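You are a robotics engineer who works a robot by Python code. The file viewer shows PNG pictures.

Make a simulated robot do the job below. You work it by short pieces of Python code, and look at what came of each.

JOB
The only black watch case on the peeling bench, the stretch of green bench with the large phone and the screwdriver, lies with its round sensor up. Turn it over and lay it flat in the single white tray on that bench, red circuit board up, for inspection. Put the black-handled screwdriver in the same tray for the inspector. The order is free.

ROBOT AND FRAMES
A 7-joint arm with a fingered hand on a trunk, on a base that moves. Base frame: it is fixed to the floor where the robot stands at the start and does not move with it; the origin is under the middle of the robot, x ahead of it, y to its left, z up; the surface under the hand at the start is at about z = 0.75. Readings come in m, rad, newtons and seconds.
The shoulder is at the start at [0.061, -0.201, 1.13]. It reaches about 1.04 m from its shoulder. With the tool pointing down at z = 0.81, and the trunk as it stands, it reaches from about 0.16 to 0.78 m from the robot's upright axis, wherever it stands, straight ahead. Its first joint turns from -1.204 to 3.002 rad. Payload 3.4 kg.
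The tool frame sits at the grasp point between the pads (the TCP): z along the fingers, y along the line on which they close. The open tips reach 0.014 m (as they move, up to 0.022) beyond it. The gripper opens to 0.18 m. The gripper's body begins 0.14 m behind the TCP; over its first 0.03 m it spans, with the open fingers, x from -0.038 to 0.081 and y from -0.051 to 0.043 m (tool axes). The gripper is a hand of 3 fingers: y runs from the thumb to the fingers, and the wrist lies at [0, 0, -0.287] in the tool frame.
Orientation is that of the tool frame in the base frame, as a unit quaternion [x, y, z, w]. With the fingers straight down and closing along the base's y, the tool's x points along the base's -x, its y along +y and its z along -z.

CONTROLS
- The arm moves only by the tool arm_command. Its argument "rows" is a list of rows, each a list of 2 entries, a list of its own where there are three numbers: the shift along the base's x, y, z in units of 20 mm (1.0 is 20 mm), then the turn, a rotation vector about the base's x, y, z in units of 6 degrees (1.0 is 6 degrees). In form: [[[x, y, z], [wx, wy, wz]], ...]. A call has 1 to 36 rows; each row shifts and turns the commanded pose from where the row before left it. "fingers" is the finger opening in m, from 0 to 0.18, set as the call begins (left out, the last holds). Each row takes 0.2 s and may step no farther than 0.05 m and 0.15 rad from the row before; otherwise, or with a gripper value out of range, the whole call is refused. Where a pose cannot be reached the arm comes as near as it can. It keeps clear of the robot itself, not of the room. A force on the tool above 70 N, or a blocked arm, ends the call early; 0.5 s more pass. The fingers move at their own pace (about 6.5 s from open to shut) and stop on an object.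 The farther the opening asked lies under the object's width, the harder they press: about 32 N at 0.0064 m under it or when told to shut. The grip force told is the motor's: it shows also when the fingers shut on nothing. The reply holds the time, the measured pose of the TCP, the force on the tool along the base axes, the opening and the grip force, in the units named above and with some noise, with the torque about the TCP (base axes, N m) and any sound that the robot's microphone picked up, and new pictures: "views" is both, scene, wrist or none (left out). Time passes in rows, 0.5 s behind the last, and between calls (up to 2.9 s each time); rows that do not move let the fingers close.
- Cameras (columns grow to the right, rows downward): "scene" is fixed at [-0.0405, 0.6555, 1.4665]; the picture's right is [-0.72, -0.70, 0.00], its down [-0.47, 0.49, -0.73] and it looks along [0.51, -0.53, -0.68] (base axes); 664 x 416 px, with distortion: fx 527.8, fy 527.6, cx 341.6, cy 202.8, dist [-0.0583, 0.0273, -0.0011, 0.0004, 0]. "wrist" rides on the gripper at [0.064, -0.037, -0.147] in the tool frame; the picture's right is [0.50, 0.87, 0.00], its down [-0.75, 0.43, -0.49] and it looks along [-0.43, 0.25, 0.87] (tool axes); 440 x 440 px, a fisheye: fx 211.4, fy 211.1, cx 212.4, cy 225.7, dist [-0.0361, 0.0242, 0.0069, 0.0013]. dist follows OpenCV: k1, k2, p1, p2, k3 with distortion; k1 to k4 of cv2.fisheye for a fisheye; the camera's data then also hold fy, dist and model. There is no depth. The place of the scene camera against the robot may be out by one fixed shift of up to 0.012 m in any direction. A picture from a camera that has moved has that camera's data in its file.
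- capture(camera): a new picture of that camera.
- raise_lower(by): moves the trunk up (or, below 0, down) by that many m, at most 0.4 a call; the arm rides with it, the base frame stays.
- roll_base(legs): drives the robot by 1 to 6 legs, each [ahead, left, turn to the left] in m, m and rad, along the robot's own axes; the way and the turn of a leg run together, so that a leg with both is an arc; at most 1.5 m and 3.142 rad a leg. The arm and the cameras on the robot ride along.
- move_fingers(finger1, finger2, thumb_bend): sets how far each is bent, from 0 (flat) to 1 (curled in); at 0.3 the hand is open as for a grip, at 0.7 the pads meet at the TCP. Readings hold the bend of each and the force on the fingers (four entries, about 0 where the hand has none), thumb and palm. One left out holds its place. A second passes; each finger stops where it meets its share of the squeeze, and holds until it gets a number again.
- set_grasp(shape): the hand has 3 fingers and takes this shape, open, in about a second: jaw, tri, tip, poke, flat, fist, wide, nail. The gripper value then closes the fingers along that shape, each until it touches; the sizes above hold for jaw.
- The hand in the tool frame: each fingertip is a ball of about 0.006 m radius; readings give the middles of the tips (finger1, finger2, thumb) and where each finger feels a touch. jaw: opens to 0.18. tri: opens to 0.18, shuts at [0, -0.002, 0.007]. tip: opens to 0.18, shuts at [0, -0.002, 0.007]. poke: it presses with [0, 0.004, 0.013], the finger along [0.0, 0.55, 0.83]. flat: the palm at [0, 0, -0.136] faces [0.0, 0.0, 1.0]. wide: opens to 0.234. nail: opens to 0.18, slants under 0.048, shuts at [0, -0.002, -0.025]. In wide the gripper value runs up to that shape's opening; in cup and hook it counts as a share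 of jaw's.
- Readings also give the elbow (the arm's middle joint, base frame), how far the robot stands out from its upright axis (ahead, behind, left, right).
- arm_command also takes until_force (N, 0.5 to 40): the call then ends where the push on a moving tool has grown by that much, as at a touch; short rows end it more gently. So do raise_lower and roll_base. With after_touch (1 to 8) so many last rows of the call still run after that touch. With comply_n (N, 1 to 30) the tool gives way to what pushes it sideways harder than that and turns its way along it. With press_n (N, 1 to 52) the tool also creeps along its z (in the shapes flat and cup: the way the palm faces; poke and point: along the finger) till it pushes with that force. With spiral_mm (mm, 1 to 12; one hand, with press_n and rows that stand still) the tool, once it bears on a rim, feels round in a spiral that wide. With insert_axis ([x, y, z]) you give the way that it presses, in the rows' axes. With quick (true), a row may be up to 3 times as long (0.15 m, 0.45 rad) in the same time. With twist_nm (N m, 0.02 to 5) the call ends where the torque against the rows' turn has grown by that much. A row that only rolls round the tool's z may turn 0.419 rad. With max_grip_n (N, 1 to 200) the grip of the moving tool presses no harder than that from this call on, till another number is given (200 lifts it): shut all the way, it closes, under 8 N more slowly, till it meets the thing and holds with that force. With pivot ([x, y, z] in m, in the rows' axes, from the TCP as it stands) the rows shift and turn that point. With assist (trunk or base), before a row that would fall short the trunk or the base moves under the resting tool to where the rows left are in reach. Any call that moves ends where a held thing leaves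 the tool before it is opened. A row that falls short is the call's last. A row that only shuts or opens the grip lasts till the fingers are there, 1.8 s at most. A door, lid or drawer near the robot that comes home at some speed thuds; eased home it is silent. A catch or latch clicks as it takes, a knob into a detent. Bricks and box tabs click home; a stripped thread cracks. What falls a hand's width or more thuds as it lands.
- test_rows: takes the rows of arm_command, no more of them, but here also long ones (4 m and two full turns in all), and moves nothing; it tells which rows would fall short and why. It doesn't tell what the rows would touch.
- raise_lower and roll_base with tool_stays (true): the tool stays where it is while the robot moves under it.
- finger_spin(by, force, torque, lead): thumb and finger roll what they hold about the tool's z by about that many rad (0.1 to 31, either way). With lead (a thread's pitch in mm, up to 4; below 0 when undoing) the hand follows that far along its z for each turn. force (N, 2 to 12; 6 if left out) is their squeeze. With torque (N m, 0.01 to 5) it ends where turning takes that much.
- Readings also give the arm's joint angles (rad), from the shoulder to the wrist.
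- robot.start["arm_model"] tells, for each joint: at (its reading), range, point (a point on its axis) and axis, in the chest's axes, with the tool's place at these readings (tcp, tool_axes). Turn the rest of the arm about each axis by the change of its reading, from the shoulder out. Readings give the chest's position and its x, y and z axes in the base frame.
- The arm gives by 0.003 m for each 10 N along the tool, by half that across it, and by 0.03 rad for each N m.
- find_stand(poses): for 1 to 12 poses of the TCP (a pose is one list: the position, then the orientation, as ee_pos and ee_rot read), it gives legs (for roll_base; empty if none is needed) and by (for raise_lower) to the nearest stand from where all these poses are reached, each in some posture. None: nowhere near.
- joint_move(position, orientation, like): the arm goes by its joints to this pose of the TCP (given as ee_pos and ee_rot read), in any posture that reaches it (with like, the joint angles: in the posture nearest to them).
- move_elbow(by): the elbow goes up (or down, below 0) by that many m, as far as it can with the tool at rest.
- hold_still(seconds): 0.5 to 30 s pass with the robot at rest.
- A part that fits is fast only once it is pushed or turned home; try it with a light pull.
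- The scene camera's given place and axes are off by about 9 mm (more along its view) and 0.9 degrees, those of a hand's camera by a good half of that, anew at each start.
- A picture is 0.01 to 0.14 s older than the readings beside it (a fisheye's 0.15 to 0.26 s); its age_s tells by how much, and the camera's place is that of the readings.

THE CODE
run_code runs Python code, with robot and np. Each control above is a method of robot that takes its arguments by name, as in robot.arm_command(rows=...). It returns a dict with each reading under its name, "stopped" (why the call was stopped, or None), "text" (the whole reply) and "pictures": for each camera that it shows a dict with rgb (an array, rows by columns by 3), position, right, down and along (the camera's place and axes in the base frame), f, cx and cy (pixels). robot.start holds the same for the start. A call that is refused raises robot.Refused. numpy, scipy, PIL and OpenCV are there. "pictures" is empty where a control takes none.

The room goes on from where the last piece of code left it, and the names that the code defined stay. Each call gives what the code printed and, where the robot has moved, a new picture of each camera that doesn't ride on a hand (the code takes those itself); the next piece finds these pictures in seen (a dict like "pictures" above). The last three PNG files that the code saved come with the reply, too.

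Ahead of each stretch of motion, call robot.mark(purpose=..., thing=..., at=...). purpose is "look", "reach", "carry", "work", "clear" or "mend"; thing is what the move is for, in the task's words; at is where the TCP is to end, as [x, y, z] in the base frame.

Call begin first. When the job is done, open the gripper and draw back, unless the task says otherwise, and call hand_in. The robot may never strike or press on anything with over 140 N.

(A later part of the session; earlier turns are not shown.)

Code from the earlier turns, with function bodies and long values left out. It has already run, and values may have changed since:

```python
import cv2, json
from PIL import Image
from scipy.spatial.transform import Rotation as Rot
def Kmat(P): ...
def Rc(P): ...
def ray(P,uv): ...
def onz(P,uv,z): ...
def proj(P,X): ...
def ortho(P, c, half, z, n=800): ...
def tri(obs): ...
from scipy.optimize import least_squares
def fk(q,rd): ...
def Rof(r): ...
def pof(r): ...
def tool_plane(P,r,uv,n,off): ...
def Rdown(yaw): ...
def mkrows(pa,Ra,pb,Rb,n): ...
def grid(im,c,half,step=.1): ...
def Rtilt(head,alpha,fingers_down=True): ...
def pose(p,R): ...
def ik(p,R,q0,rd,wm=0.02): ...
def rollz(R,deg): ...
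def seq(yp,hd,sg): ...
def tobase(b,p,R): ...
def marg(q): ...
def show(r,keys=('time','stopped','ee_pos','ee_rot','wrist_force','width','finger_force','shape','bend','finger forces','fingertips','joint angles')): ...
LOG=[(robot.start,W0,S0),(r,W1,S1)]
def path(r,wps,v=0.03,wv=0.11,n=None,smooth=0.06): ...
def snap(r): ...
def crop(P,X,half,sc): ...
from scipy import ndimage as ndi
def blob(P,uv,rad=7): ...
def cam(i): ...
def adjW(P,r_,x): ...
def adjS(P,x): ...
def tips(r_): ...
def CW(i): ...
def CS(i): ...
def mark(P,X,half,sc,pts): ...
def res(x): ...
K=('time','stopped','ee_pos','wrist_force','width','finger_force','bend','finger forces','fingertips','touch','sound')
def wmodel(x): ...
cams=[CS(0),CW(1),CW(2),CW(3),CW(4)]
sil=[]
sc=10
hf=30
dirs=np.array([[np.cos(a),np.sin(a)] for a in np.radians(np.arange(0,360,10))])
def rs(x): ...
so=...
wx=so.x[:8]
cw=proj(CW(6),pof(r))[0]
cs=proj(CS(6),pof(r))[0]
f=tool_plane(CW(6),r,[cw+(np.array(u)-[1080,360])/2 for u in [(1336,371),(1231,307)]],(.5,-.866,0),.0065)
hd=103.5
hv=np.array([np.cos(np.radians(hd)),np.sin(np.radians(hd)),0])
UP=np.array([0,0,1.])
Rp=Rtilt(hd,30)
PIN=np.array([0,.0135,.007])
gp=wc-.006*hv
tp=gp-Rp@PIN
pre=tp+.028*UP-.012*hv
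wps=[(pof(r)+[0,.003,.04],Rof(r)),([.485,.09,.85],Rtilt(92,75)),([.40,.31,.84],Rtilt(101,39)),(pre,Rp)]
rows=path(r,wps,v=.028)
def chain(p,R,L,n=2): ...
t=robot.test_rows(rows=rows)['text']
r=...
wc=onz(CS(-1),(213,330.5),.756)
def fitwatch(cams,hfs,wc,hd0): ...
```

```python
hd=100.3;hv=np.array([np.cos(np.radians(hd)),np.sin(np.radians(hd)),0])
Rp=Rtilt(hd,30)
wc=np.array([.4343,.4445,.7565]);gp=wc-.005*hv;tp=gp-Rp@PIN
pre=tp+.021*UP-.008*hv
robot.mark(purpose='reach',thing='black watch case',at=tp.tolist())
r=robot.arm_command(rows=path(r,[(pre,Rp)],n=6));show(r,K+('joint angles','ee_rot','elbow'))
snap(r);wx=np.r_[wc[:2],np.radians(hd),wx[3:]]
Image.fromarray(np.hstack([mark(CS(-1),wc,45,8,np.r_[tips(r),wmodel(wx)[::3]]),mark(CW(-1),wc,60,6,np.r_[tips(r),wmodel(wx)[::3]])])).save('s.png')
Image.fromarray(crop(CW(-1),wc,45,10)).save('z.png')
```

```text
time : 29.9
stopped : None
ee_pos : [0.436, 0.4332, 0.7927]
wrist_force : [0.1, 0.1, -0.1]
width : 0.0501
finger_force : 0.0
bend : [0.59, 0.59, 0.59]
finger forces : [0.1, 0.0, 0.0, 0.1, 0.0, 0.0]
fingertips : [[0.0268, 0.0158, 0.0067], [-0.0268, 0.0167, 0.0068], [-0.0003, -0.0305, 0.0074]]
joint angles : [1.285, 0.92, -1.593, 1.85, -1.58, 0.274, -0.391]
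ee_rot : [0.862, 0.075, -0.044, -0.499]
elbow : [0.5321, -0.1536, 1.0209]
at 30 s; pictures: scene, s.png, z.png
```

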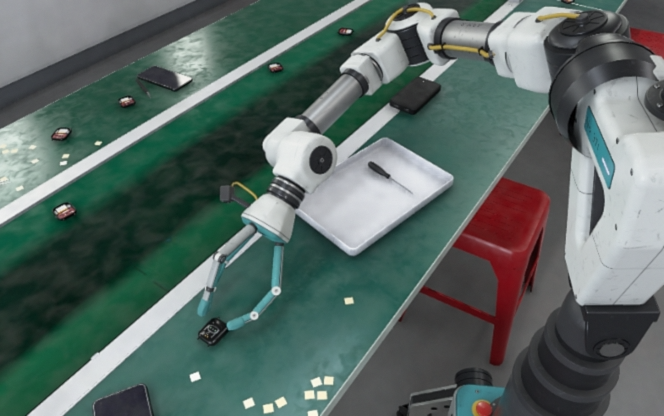

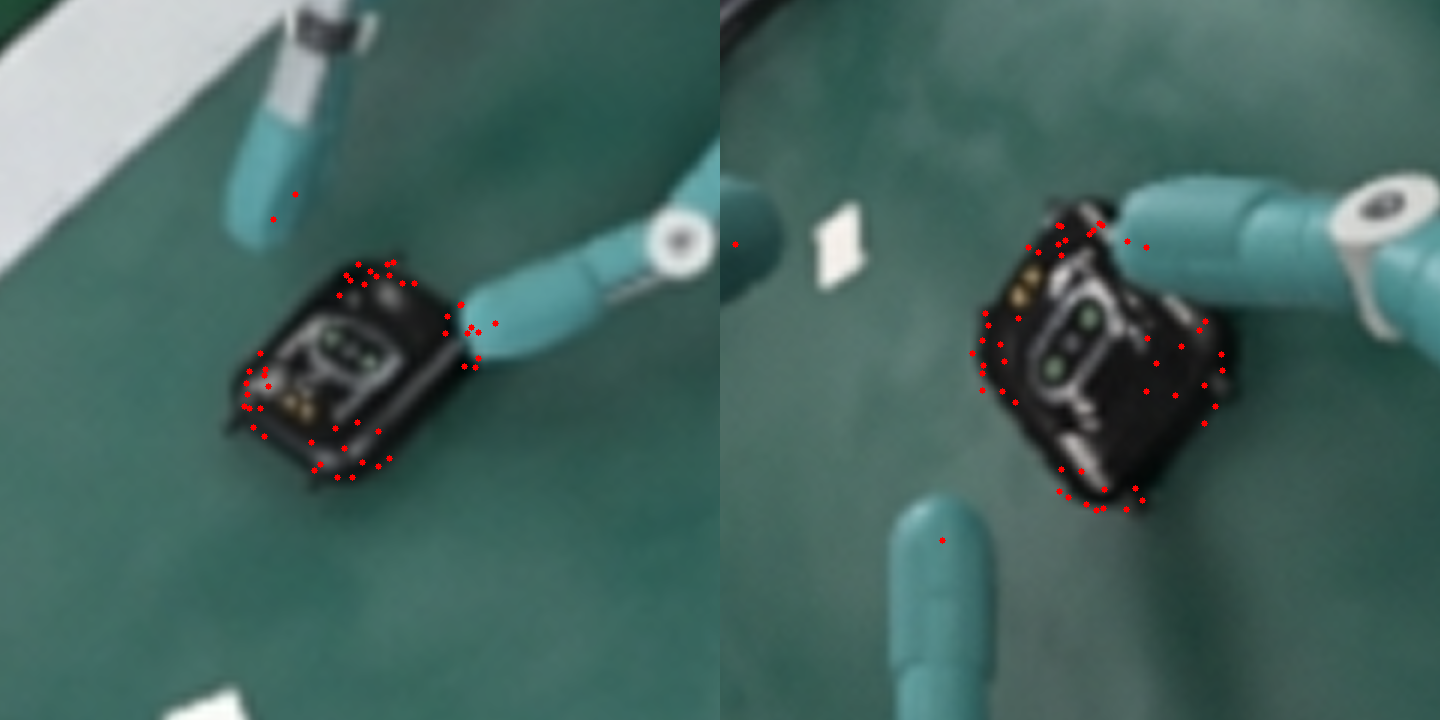

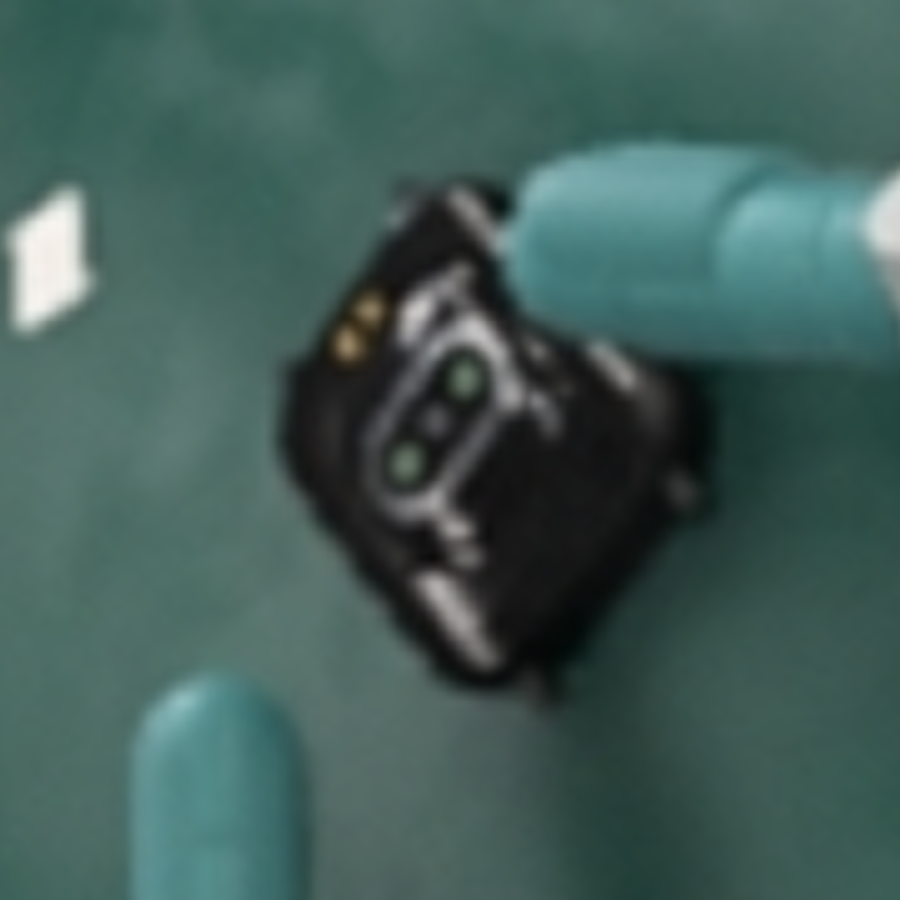

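```python
wc=np.array([.4343,.4452,.7565]);gp=wc-.005*hv;tp=gp-Rp@PIN
rows=path(r,[(tp+.007*UP,Rp)],n=4)+mkrows(tp+.007*UP,Rp,tp-.003*UP,Rp,7)
r=robot.arm_command(rows=rows,until_force=2.5);show(r,K+('ee_rot',));print(tips(r))
snap(r)
def look(X=None,hs=45,hw=60):
    X=tips(r)[:2].mean(0) if X is None else X
    Image.fromarray(np.hstack([mark(CS(-1),X,hs,360//hs,tips(r)),mark(CW(-1),X,hw,360//hw,tips(r))])).save('s.png')
look()
```

```text
time : 32.7
stopped : stopped in row 11: the force on the tool changed by as much as was asked; the commanded pose now lies on the row's line, as far along as the tool got
ee_pos : [0.434, 0.4394, 0.7739]
wrist_force : [-0.4, 0.6, 2.7]
width : 0.0496
finger_force : 0.1
bend : [0.59, 0.59, 0.59]
finger forces : [1.3, 0.9, 0.1, 0.1, 0.1, 0.0]
fingertips : [[0.0268, 0.015, 0.007], [-0.0268, 0.0148, 0.0068], [-0.0003, -0.0305, 0.0074]]
touch : [[0.0337, 0.0231, 0.0073], [-0.0337, 0.0223, 0.0068], None]
ee_rot : [0.862, 0.078, -0.049, -0.498]
[[0.4605 0.4429 0.7572]
 [0.4078 0.433  0.7579]
 [0.4299 0.4606 0.7966]]
at 33 s; pictures: scene, s.png
```

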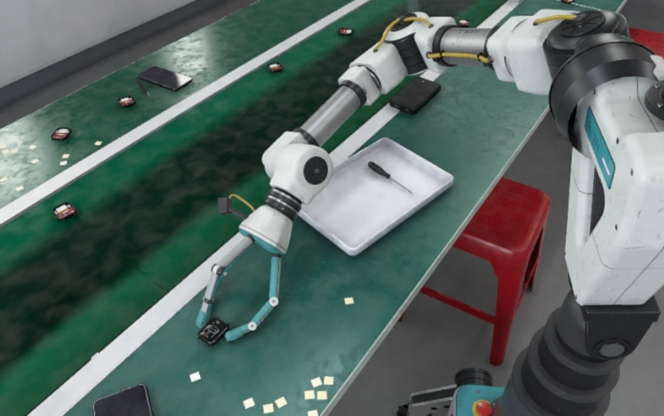

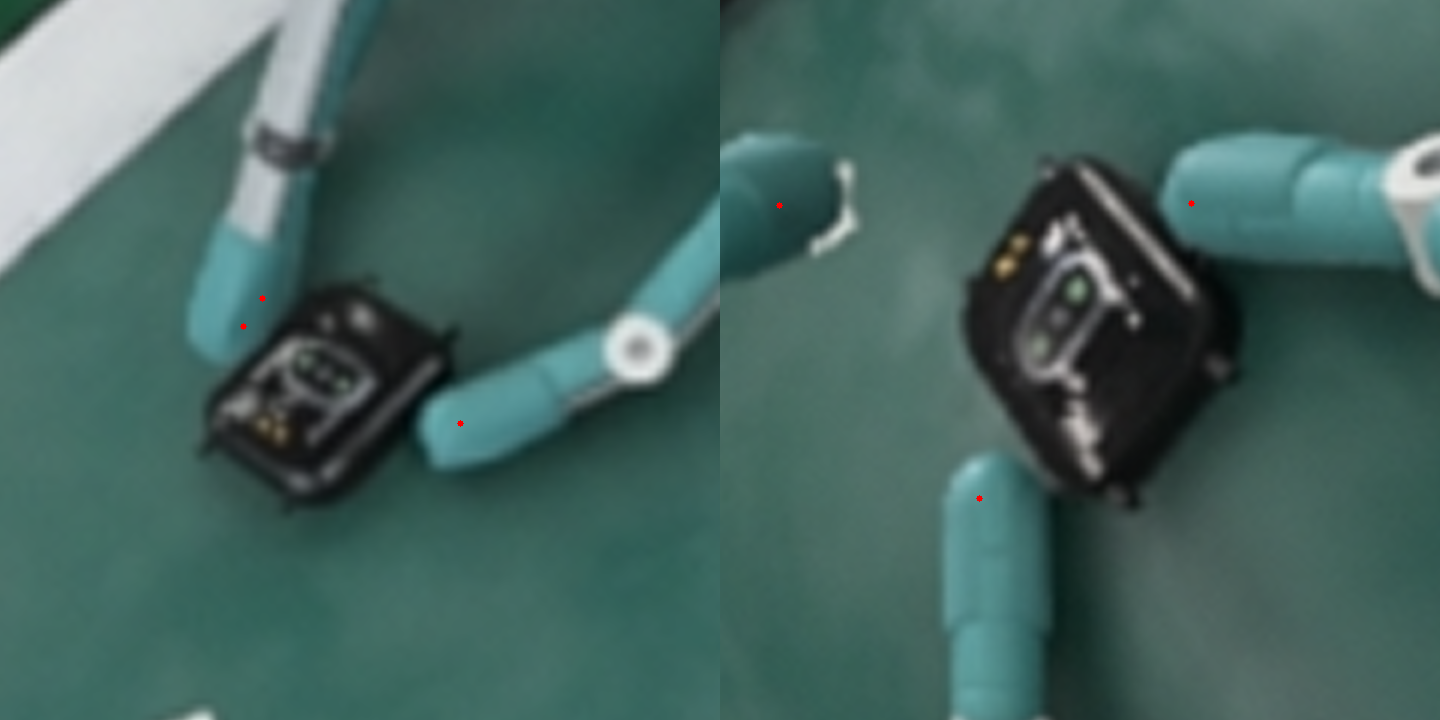

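```python
r=robot.move_fingers(finger1=0.64,finger2=0.64);show(r,K);print(tips(r))
snap(r);look()
```

```text
time : 33.7
stopped : None
ee_pos : [0.437, 0.44, 0.771]
wrist_force : [-0.3, -0.7, -0.1]
width : 0.0354
finger_force : 0.9
bend : [0.61, 0.6, 0.59]
finger forces : [1.5, 1.6, 0.0, 0.1, 0.0, 0.0]
fingertips : [[0.0236, 0.013, 0.0084], [-0.0237, 0.0127, 0.0088], [-0.0003, -0.0305, 0.0074]]
touch : [[0.0186, 0.0141, 0.0086], [-0.0195, 0.0146, 0.0093], None]
[[0.46   0.4451 0.7554]
 [0.4134 0.4369 0.7558]
 [0.4329 0.4612 0.7937]]
at 34 s; pictures: scene, s.png
```

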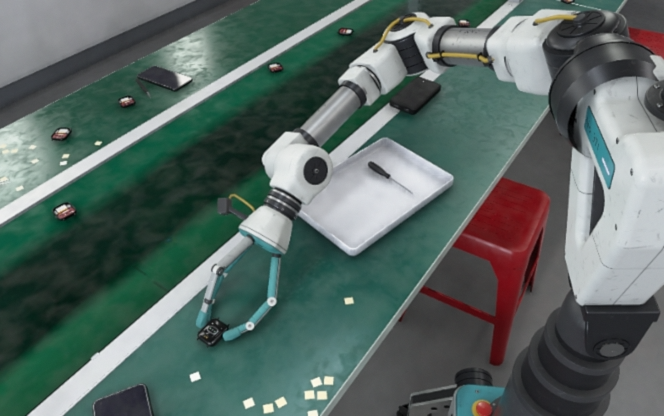

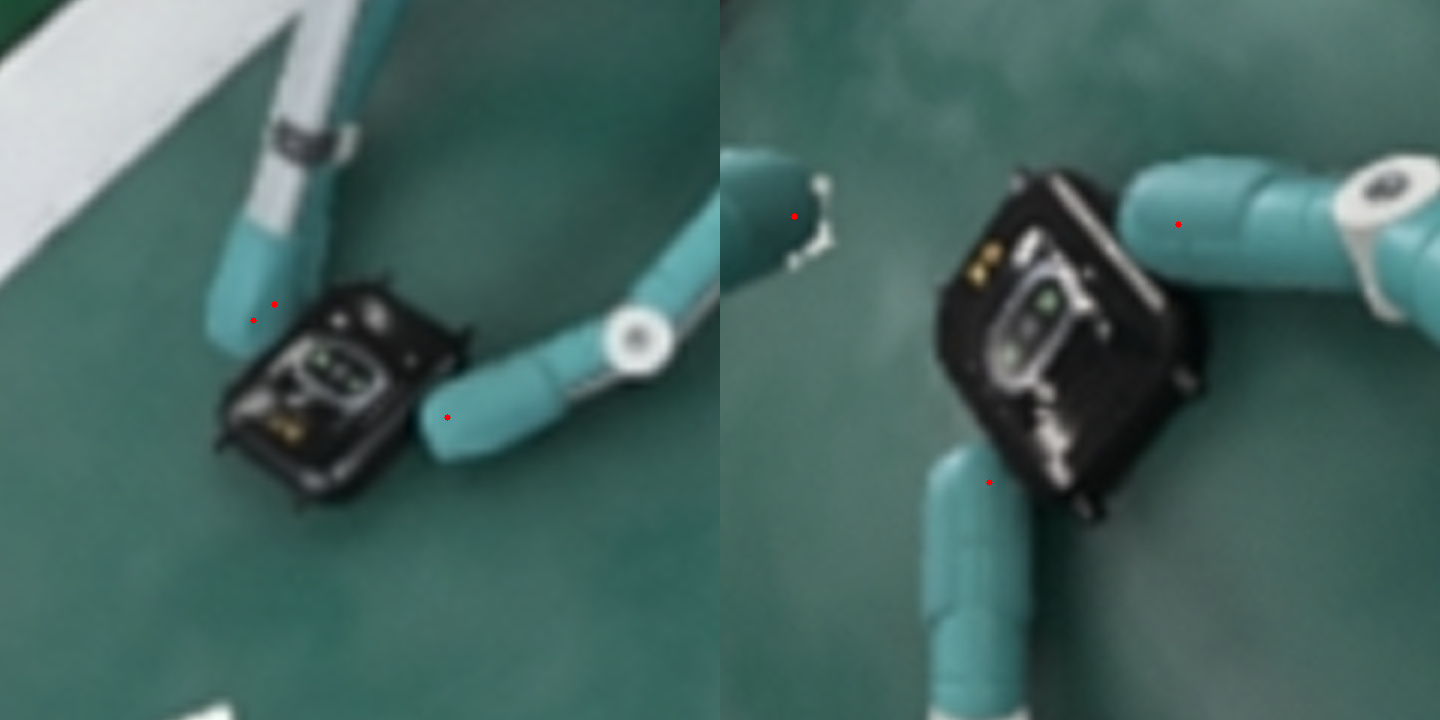

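```python
robot.mark(purpose='carry',thing='black watch case',at=[.48,.05,.78])
r=robot.arm_command(rows=path(r,[(pof(r)+.036*UP,Rp)],n=7));show(r,K);print(tips(r))
snap(r);look()
```

```text
time : 35.6
stopped : None
ee_pos : [0.4348, 0.4402, 0.8088]
wrist_force : [0.4, 0.3, 0.1]
width : 0.0357
finger_force : 1.4
bend : [0.61, 0.61, 0.59]
finger forces : [1.6, 1.6, 0.0, 0.0, 0.1, 0.1]
fingertips : [[0.0236, 0.013, 0.0084], [-0.0236, 0.0132, 0.0078], [-0.0003, -0.0305, 0.0074]]
touch : [[0.0184, 0.0141, 0.0075], [-0.0183, 0.0137, 0.0087], None]
[[0.458  0.4451 0.7934]
 [0.4116 0.4363 0.7934]
 [0.4306 0.4614 0.8316]]
at 36 s; pictures: scene, s.png
```

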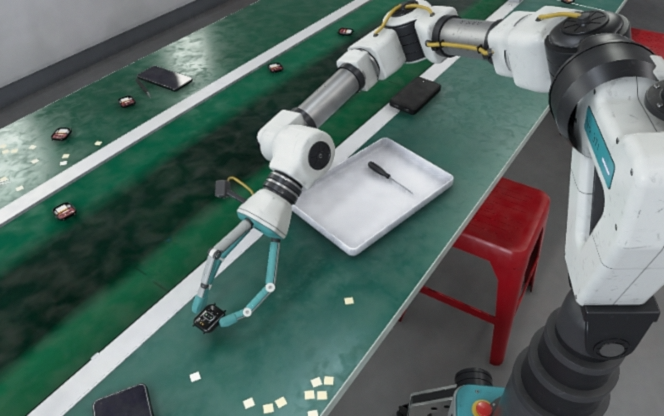

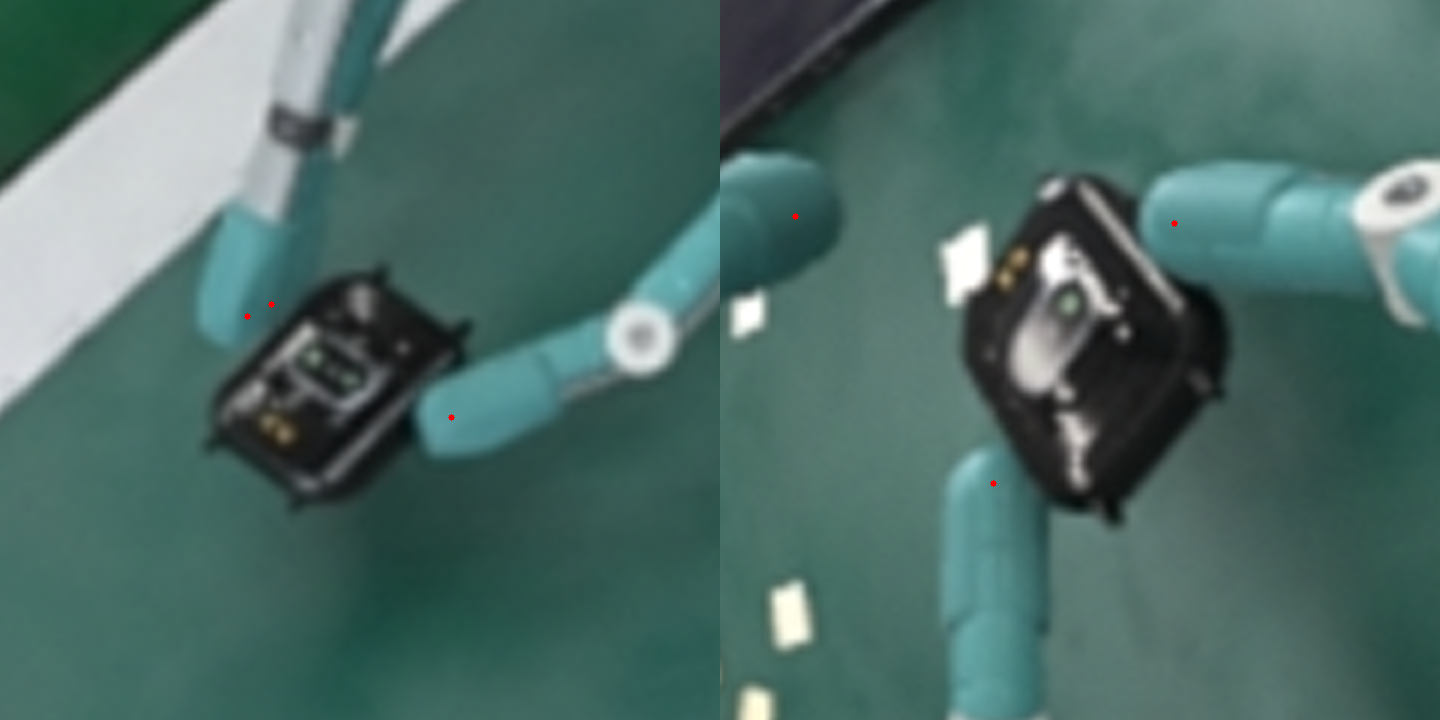

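```python
WT=dict(LOG[-1][1])
WT['position']=np.mean([(CW(i)['position']-pof(LOG[i][0]))@Rof(LOG[i][0]) for i in range(len(LOG))],0)
Rm=Rot.from_matrix([Rof(LOG[i][0]).T@Rc(CW(i)) for i in range(len(LOG))]).mean().as_matrix()
WT['right'],WT['down'],WT['along']=Rm.T
def pix(i,c,uv,hs=45,hw=60):
    X=tips(LOG[i][0])[:2].mean(0)
    return proj(CS(i),X)[0]+(np.array(uv)-360)/(360//hs) if c=='S' else proj(CW(i),X)[0]+(np.array(uv)-[1080,360])/(360//hw)
iA=len(LOG)-3;iB=len(LOG)-1
A={'S':{0:(205,450),1:(288,508),2:(369,279),3:(455,331),4:(307,357),5:(345,381),6:(265,422),7:(281,434)},'W':{0:(1043,160),2:(1228,378),3:(1135,503),4:(1077,289),5:(1040,344),6:(1019,246),7:(1005,266)}}
B={'S':{0:(209,446),1:(295,506),2:(383,270),3:(468,325),4:(314,357),5:(352,378),6:(270,425),7:(286,436)},'W':{2:(1220,395),3:(1117,522),4:(1069,302),6:(1018,258),7:(1005,277)}}
def kp(m): 
    a,b,c,d,e,f,g,h=m
    return np.array([[a,-b,c],[a,b,c],[-a,-b,c],[-a,b,c],[0,-d,e],[0,d,e],[f,-g,h],[f,g,h]])
def kres(i,O,X,sh):
    o=[proj(CS(i),X[k]+sh)[0]-pix(i,'S',uv) for k,uv in O['S'].items()]
    Xt=(X-pof(LOG[i][0]))@Rof(LOG[i][0])
    return np.concatenate(o+[(proj(WT,Xt[k])[0]-pix(i,'W',uv))*.6 for k,uv in O['W'].items()]+[sh/.004])
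so=least_squares(lambda x:kres(iA,A,kp(x[:8])@Rot.from_euler('z',x[10]).as_matrix().T+[x[8],x[9],.7503],x[11:]),np.r_[.026,.011,.006,.005,.012,.014,.002,.011,wc[:2],1.75,0,0,0],x_scale=np.r_[[.001]*10,.05,[.001]*3])
km=so.x[:8];print(so.x,so.fun.std())
def fitpose(i,O,c0,R0_):
    so=least_squares(lambda x:kres(i,O,kp(km)@(Rot.from_rotvec(x[3:6]).as_matrix()@R0_).T+x[:3],x[6:]),np.r_[c0,np.zeros(6)],x_scale=np.r_[[.001]*3,[.05]*3,[.001]*3])
    Rw=Rot.from_rotvec(so.x[3:6]).as_matrix()@R0_;print('rms',so.fun.std(),'c',so.x[:3],'far',Rw[:,0],'sensor',Rw[:,2],'tips in case',(tips(LOG[i][0])-so.x[:3])@Rw);return so.x[:3],Rw
cB,RB=fitpose(iB,B,wc+.03*UP,Rot.from_euler('z',1.75).as_matrix())
print('far in tool',RB[:,0]@Rof(r))
```

```text
[0.0245 0.0113 0.0047 0.005  0.0109 0.015  0.002  0.0099 0.4334 0.4438 1.7692 0.0009 0.0016 0.0001] 0.2138288616566314
rms 0.2149619906158311 c [0.435  0.4447 0.7858] far [-0.1705  0.9837 -0.0572] sensor [-0.0091  0.0565  0.9984] tips in case [[-0.0039 -0.0227  0.0074]
 [-0.0047  0.0245  0.0073]
 [ 0.0146  0.0014  0.0466]]
far in tool [ 0.0037 -0.4479  0.8941]
at 36 s; pictures: none, as the robot has not moved
```

```python
PIN=np.array([0,.013,.008]);hp=-94;zf=.754
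def at_pin(P,R): return (np.array(P)-R@PIN,R)
Rpl=Rtilt(hp,40,False)
wps=[at_pin([.445,.36,.815],Rtilt(97,56)),at_pin([.462,.22,.825],Rtilt(92,95)),at_pin([.476,.07,.823],Rtilt(hp+1,47,False)),at_pin([.478,.032,.803],Rpl)]
rows=path(r,wps,v=.02,wv=.085)
t=robot.test_rows(rows=rows+chain(*wps[-1],[at_pin([.478,.032,.779],Rpl),at_pin([.48,.06,.761],Rtilt(hp,92,False))]))['text'];print(len(rows),t)
if t.startswith('every'):
    robot.mark(purpose='carry',thing='black watch case',at=at_pin([.48,.06,.761],Rtilt(hp,92,False))[0].tolist())
    r=robot.arm_command(rows=rows);show(r,K+('joint angles','ee_rot','elbow'));print(tips(r))
    snap(r);look()
```

```text
26 every row is in reach
fingertips at the last pose, as now bent (base frame): [[0.504, 0.058, 0.762], [0.456, 0.062, 0.762], [0.483, 0.104, 0.764]]
time : 41.9
stopped : None
ee_pos : [0.4788, 0.0462, 0.7992]
wrist_force : [-0.6, -1.1, -0.2]
width : 0.0357
finger_force : 1.9
bend : [0.61, 0.61, 0.59]
finger forces : [1.7, 1.6, 0.0, 0.0, 0.1, 0.1]
fingertips : [[0.0236, 0.013, 0.0084], [-0.0236, 0.0132, 0.0078], [-0.0003, -0.0305, 0.0074]]
touch : [[0.0182, 0.0133, 0.0085], [-0.0187, 0.0137, 0.0091], None]
joint angles : [1.847, 0.642, -2.176, 1.702, -1.388, 1.909, 0.147]
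ee_rot : [0.905, -0.028, -0.017, 0.425]
elbow : [0.5519, -0.0364, 1.1561]
[[0.5014 0.0299 0.8037]
 [0.4543 0.0333 0.8045]
 [0.4792 0.06   0.771 ]]
at 42 s; pictures: scene, s.png
```

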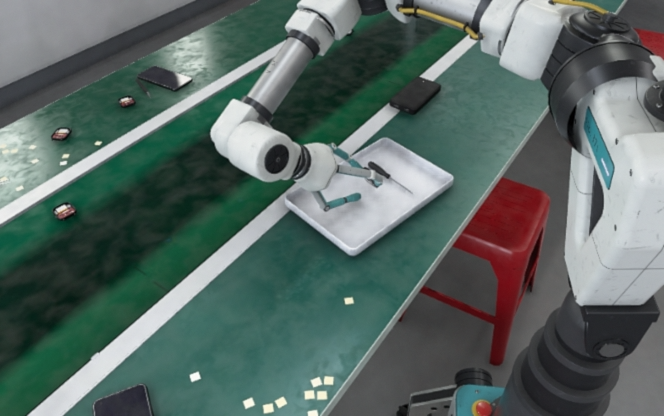

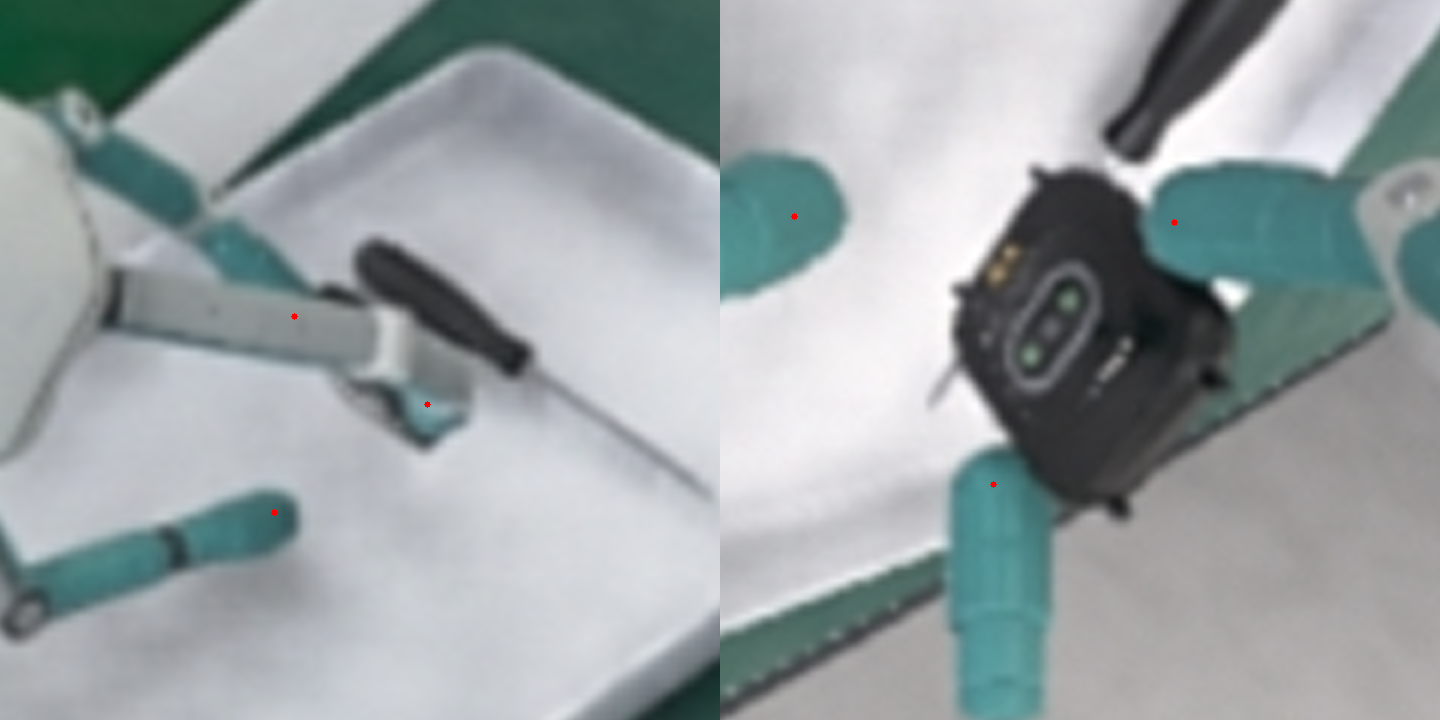

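```python
def fitW(i,O,hw=60):
    r_=LOG[i][0];ft=np.array(r_['fingertips'])
    def pose_(x):
        R0_=np.array([[0,0,1],[-1,0,0],[0,-1,0]],float).T   # far=+z, case y=-x, sensor=-y
        return x[:3],Rot.from_rotvec([0,x[4],x[5]]).as_matrix()@Rot.from_rotvec([x[3],0,0]).as_matrix()@R0_
    def f(x):
        c,R=pose_(x);X=kp(km)@R.T+c
        return np.concatenate([proj(WT,X[k])[0]-pix(i,'W',uv,hw=hw) for k,uv in O.items()]+[[(x[0]-ft[:2,0].mean()-.0008)/.0007,x[4]/.08,x[5]/.08]])
    so=least_squares(f,[0,.02,.014,.2,0,0],x_scale=[.001]*3+[.05]*3);c,R=pose_(so.x)
    Rw=Rof(r_)@R;cw_=Rof(r_)@c+pof(r_)
    M=np.r_[wmodel(np.r_[0,0,0,.044,.036,.0105,.009,.003])-[0,0,.7503],kp(km)]@Rw.T+cw_
    print('rms %.2f in-hand %.1f phi %.1f'%(so.fun.std(),np.degrees(so.x[3]),np.degrees(np.arccos(-Rw[2,2]))),'skew',so.x[4:],'\ntips in case',(ft-c)@R,'lowest',M[M[:,2].argmin()])
    return cw_,Rw
fitW(-1,{0:(1036,174),1:(958,290),2:(1222,382),3:(1123,513),4:(1069,299),5:(1031,355),6:(1011,252),7:(996,272)})
r=robot.move_fingers(thumb_bend=0.70);show(r,K);print(tips(r))
snap(r);look()
```

```text
rms 0.26 in-hand 31.1 phi 70.7 skew [-0.018  0.008] 
tips in case [[-0.0049 -0.0227  0.0072]
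 [-0.005   0.0245  0.0065]
 [ 0.017   0.0015  0.0446]] lowest [0.4887 0.0189 0.7769]
time : 42.9
stopped : None
ee_pos : [0.4786, 0.0469, 0.8006]
wrist_force : [0.4, 0.4, -0.8]
width : 0.025
finger_force : 1.7
bend : [0.61, 0.61, 0.66]
finger forces : [1.6, 1.5, 0.0, 0.0, 0.0, 0.1]
fingertips : [[0.0236, 0.013, 0.0084], [-0.0236, 0.0132, 0.0078], [0.0003, -0.0189, 0.0085]]
touch : [[0.019, 0.0128, 0.0081], [-0.0201, 0.0124, 0.0088], None]
[[0.5012 0.0306 0.8051]
 [0.4541 0.034  0.8059]
 [0.4791 0.0524 0.7806]]
at 43 s; pictures: scene, s.png
```

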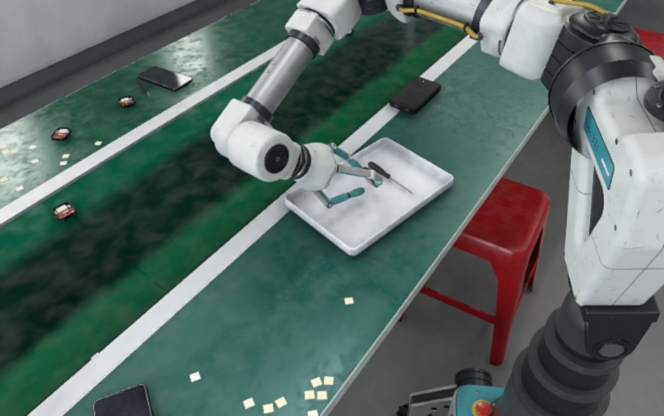

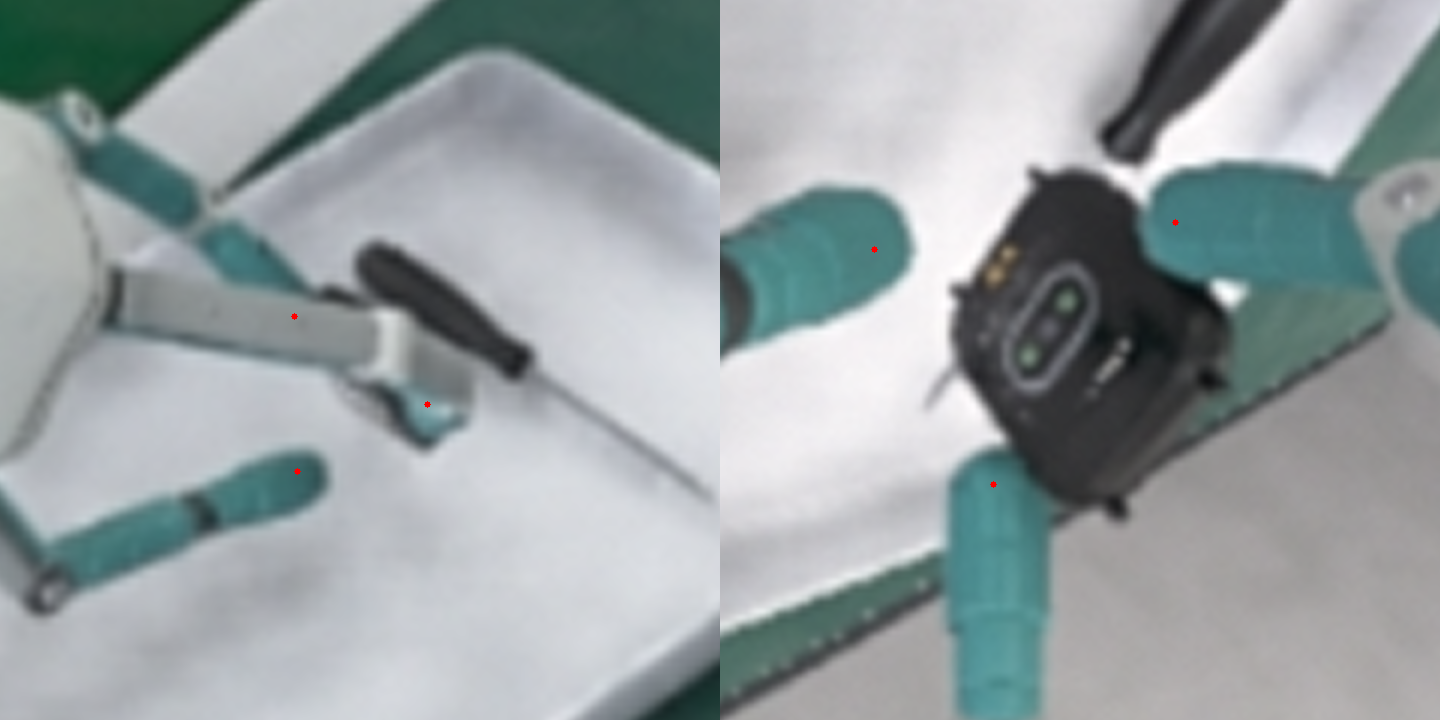

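```python
def pin(r_): return tips(r_)[:2].mean(0)
sv=-np.array([np.cos(np.radians(hp)),np.sin(np.radians(hp)),0])
P0=np.array([.478,.032,.7835])
r=robot.arm_command(rows=path(r,[at_pin(P0,Rpl)],n=7),until_force=2.0);show(r,K);print(tips(r))
snap(r);look()
```

```text
time : 45.0
stopped : stopped in row 7: the force on the tool changed by as much as was asked; the commanded pose now lies on the row's line, as far along as the tool got
ee_pos : [0.4801, 0.047, 0.7798]
wrist_force : [0.0, 1.1, 0.7]
width : 0.0167
finger_force : 1.1
bend : [0.6, 0.61, 0.7]
finger forces : [2.0, 1.6, 0.0, 0.1, 0.0, 0.0]
fingertips : [[0.0236, 0.013, 0.0084], [-0.0236, 0.0132, 0.0078], [-0.0003, -0.0076, 0.0085]]
touch : [[0.0185, 0.0135, 0.0075], [-0.019, 0.0143, 0.0095], None]
[[0.5026 0.0305 0.7843]
 [0.4555 0.0342 0.7847]
 [0.4797 0.0455 0.7685]]
at 45 s; pictures: scene, s.png
```

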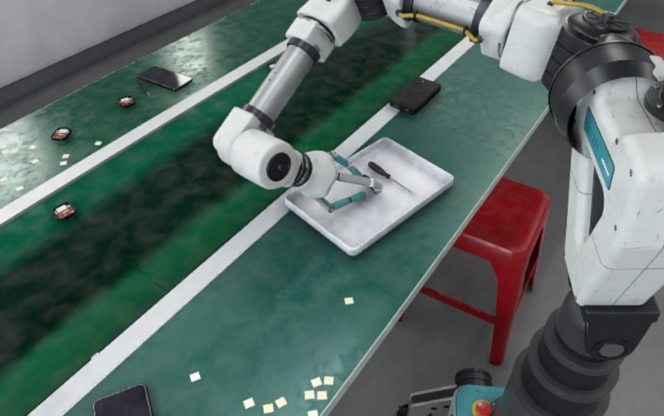

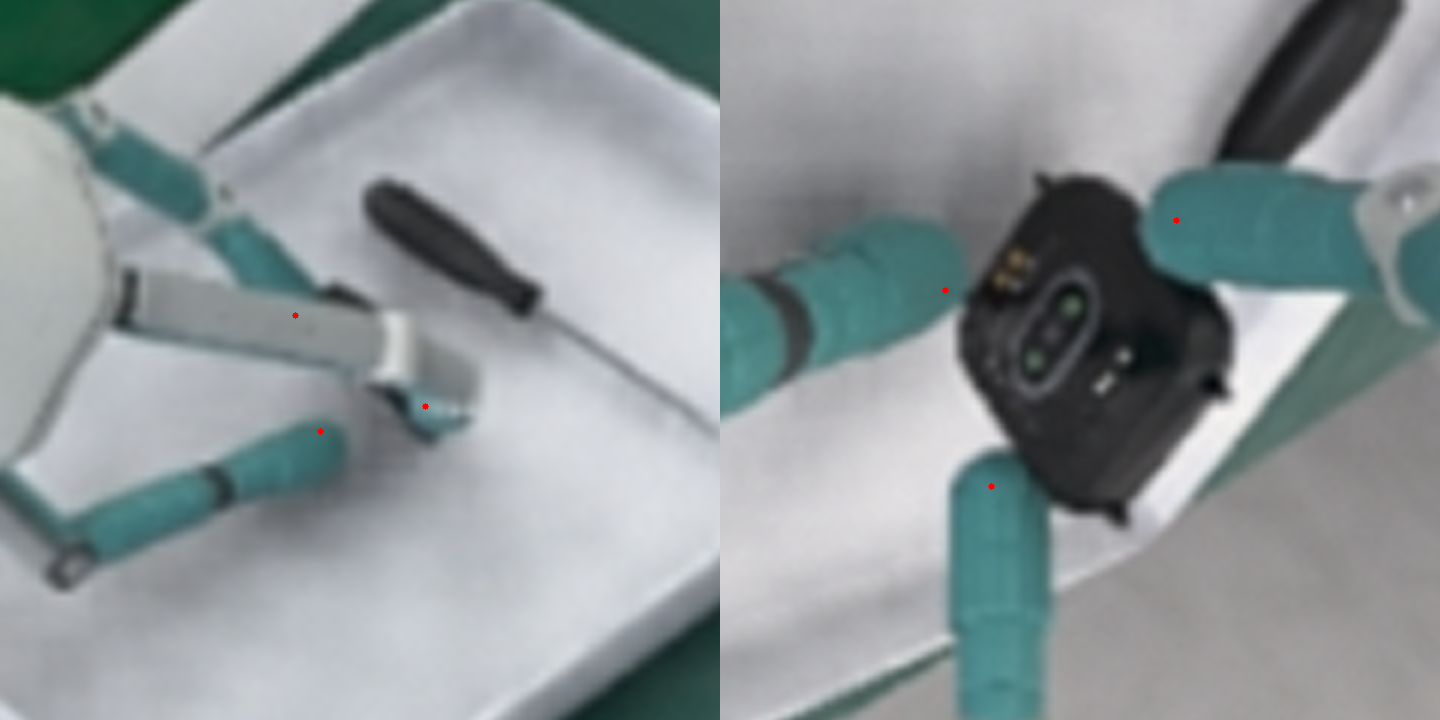

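```python
c_,R_=fitW(-1,{0:(1041,178),2:(1226,393),3:(1125,521),4:(1072,305),5:(1034,360),6:(1014,257),7:(1000,277)})
P1=pin(r);zf=.7572
def hgt(phi): 
    a=np.radians(phi);return max(.029*np.sin(a)-.001*np.cos(a),.023*np.sin(a)+.0035)
def arcpt(phi,phi0,Pst,k=1.2):
    P=Pst+sv*k*.028*(np.cos(np.radians(phi))-np.cos(np.radians(phi0)));P[2]=zf+hgt(phi)-.0005;return P
wps=[at_pin(arcpt(ph,67,P1),Rtilt(hp,al,False)) for ph,al in [(60,42),(52,49),(42,61)]]
print([(hgt(ph)-.0005-.0207*np.cos(np.radians(al))-.007) for ph,al in [(60,42),(52,49),(42,61)]])
r=robot.arm_command(rows=path(r,wps,v=.002,wv=.05));show(r,K);print(tips(r))
snap(r);look()
```

```text
rms 0.16 in-hand 31.0 phi 71.4 skew [0.0019 0.0083] 
tips in case [[-0.004  -0.0228  0.0077]
 [-0.0049  0.0244  0.0076]
 [ 0.0065  0.0013  0.0252]] lowest [0.468  0.0211 0.7579]
[np.float64(0.001731638822366659), np.float64(0.0011562284791657813), np.float64(0.0013544448071545626)]
time : 47.6
stopped : None
ee_pos : [0.4813, 0.0585, 0.7764]
wrist_force : [-0.3, 0.0, 0.9]
width : 0.016
finger_force : 1.7
bend : [0.61, 0.61, 0.7]
finger forces : [1.7, 1.8, 0.0, 0.1, 0.0, 0.0]
fingertips : [[0.0236, 0.013, 0.0084], [-0.0236, 0.0132, 0.0078], [-0.0006, -0.0076, 0.0086]]
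touch : [[0.0192, 0.014, 0.0086], [-0.0188, 0.0142, 0.0078], None]
[[0.5038 0.0414 0.7756]
 [0.4567 0.0448 0.776 ]
 [0.4809 0.0609 0.7652]]
at 48 s; pictures: scene, s.png
```

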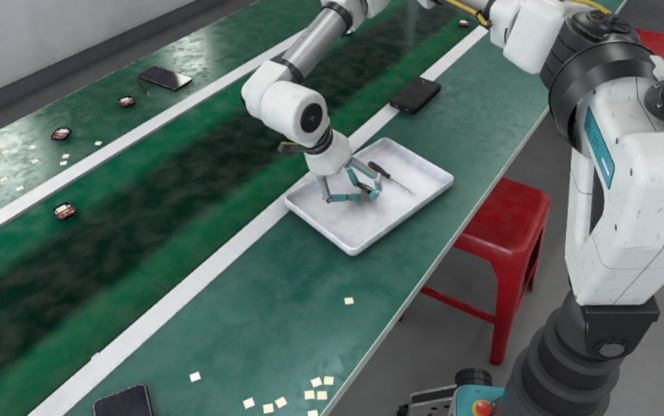

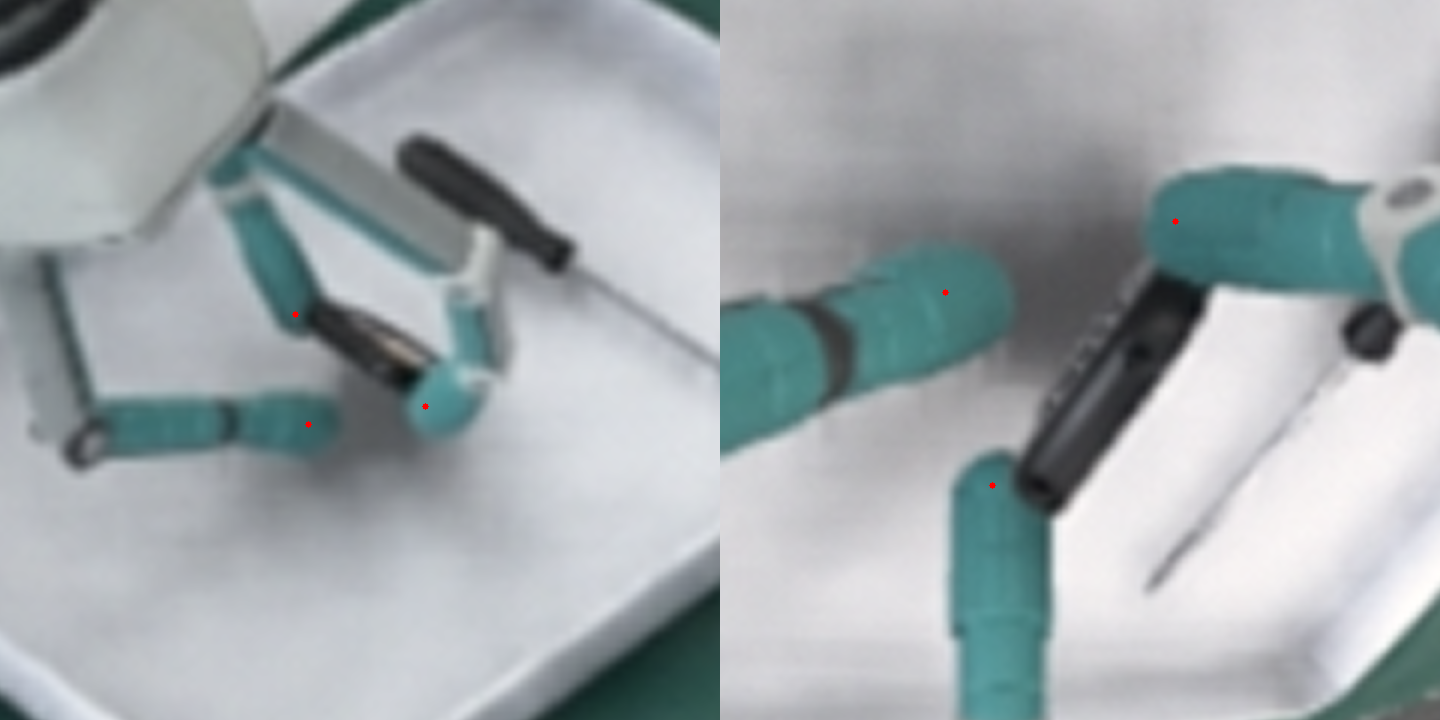

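```python
wps=[at_pin(arcpt(33,67,P1),Rtilt(hp,83,False))]
r=robot.arm_command(rows=path(r,wps,v=.002,wv=.06));show(r,K);print(tips(r))
if min(r['finger forces'][:2])>.8 and r['finger forces'][4]<.4:
    r=robot.move_fingers(thumb_bend=0.61);show(r,K);print(tips(r))
snap(r);look()
```

```text
time : 49.8
stopped : None
ee_pos : [0.4804, 0.062, 0.778]
wrist_force : [0.1, 0.1, -0.2]
width : 0.016
finger_force : 1.4
bend : [0.61, 0.61, 0.7]
finger forces : [1.4, 1.4, 0.0, 0.0, 0.0, 0.1]
fingertips : [[0.0236, 0.013, 0.0084], [-0.0236, 0.0132, 0.0078], [-0.0006, -0.0076, 0.0086]]
touch : [[0.0193, 0.0135, 0.0068], [-0.019, 0.0145, 0.0066], None]
[[0.5029 0.0465 0.771 ]
 [0.4558 0.0496 0.772 ]
 [0.4802 0.0686 0.7686]]
time : 50.8
stopped : None
ee_pos : [0.4805, 0.0622, 0.7779]
wrist_force : [-0.4, 0.4, 0.3]
width : 0.029
finger_force : 1.9
bend : [0.61, 0.61, 0.62]
finger forces : [1.4, 1.6, 0.1, 0.1, 0.0, 0.0]
fingertips : [[0.0236, 0.013, 0.0084], [-0.0236, 0.0132, 0.0078], [-0.0001, -0.0237, 0.0075]]
touch : [[0.0188, 0.0143, 0.007], [-0.0193, 0.0141, 0.007], None]
[[0.503  0.0467 0.7709]
 [0.4559 0.0498 0.7719]
 [0.4819 0.0848 0.7677]]
at 51 s; pictures: scene, s.png
```

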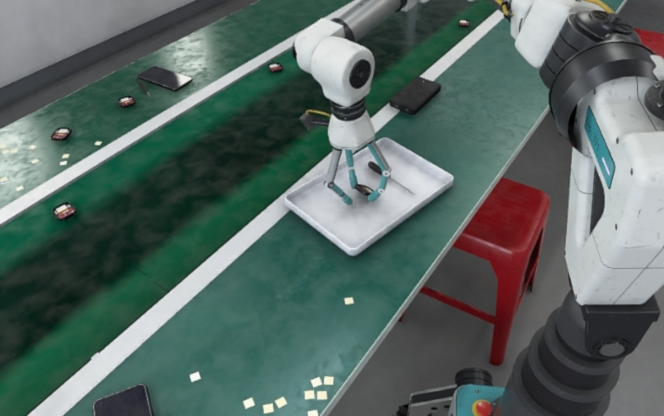

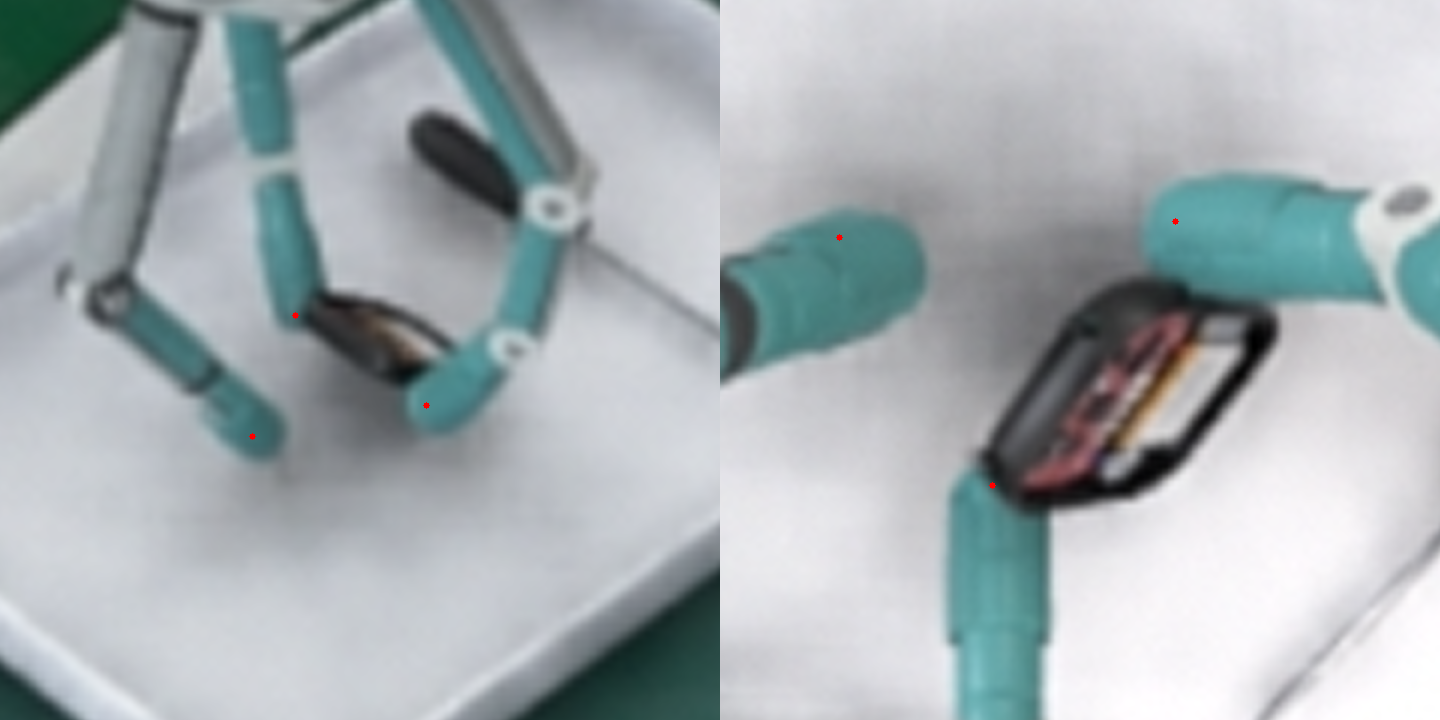

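```python
Pe=arcpt(0,67,P1);Pm=arcpt(15,67,P1);Pm[2]=.7655;Pe[2]=.7595;Rv=Rtilt(hp,90,False)
r=robot.arm_command(rows=path(r,[at_pin(Pm,Rv),at_pin(Pe,Rv)],v=.0016,wv=.05),until_force=3.0);show(r,K);print(tips(r))
snap(r);look()
```

```text
time : 52.6
stopped : stopped in row 7: the held thing left the tool; the commanded pose is now the measured one
ee_pos : [0.4802, 0.0643, 0.7693]
wrist_force : [-0.8, -0.3, -0.3]
width : 0.0274
finger_force : 0.1
bend : [0.63, 0.62, 0.61]
finger forces : [0.2, 0.2, 0.0, 0.0, 0.0, 0.0]
fingertips : [[0.0184, 0.0121, 0.0081], [-0.0208, 0.0125, 0.0079], [0.0, -0.0263, 0.0077]]
[[0.4977 0.0509 0.7613]
 [0.4586 0.0533 0.7613]
 [0.4821 0.0905 0.7616]]
at 53 s; pictures: scene, s.png
```

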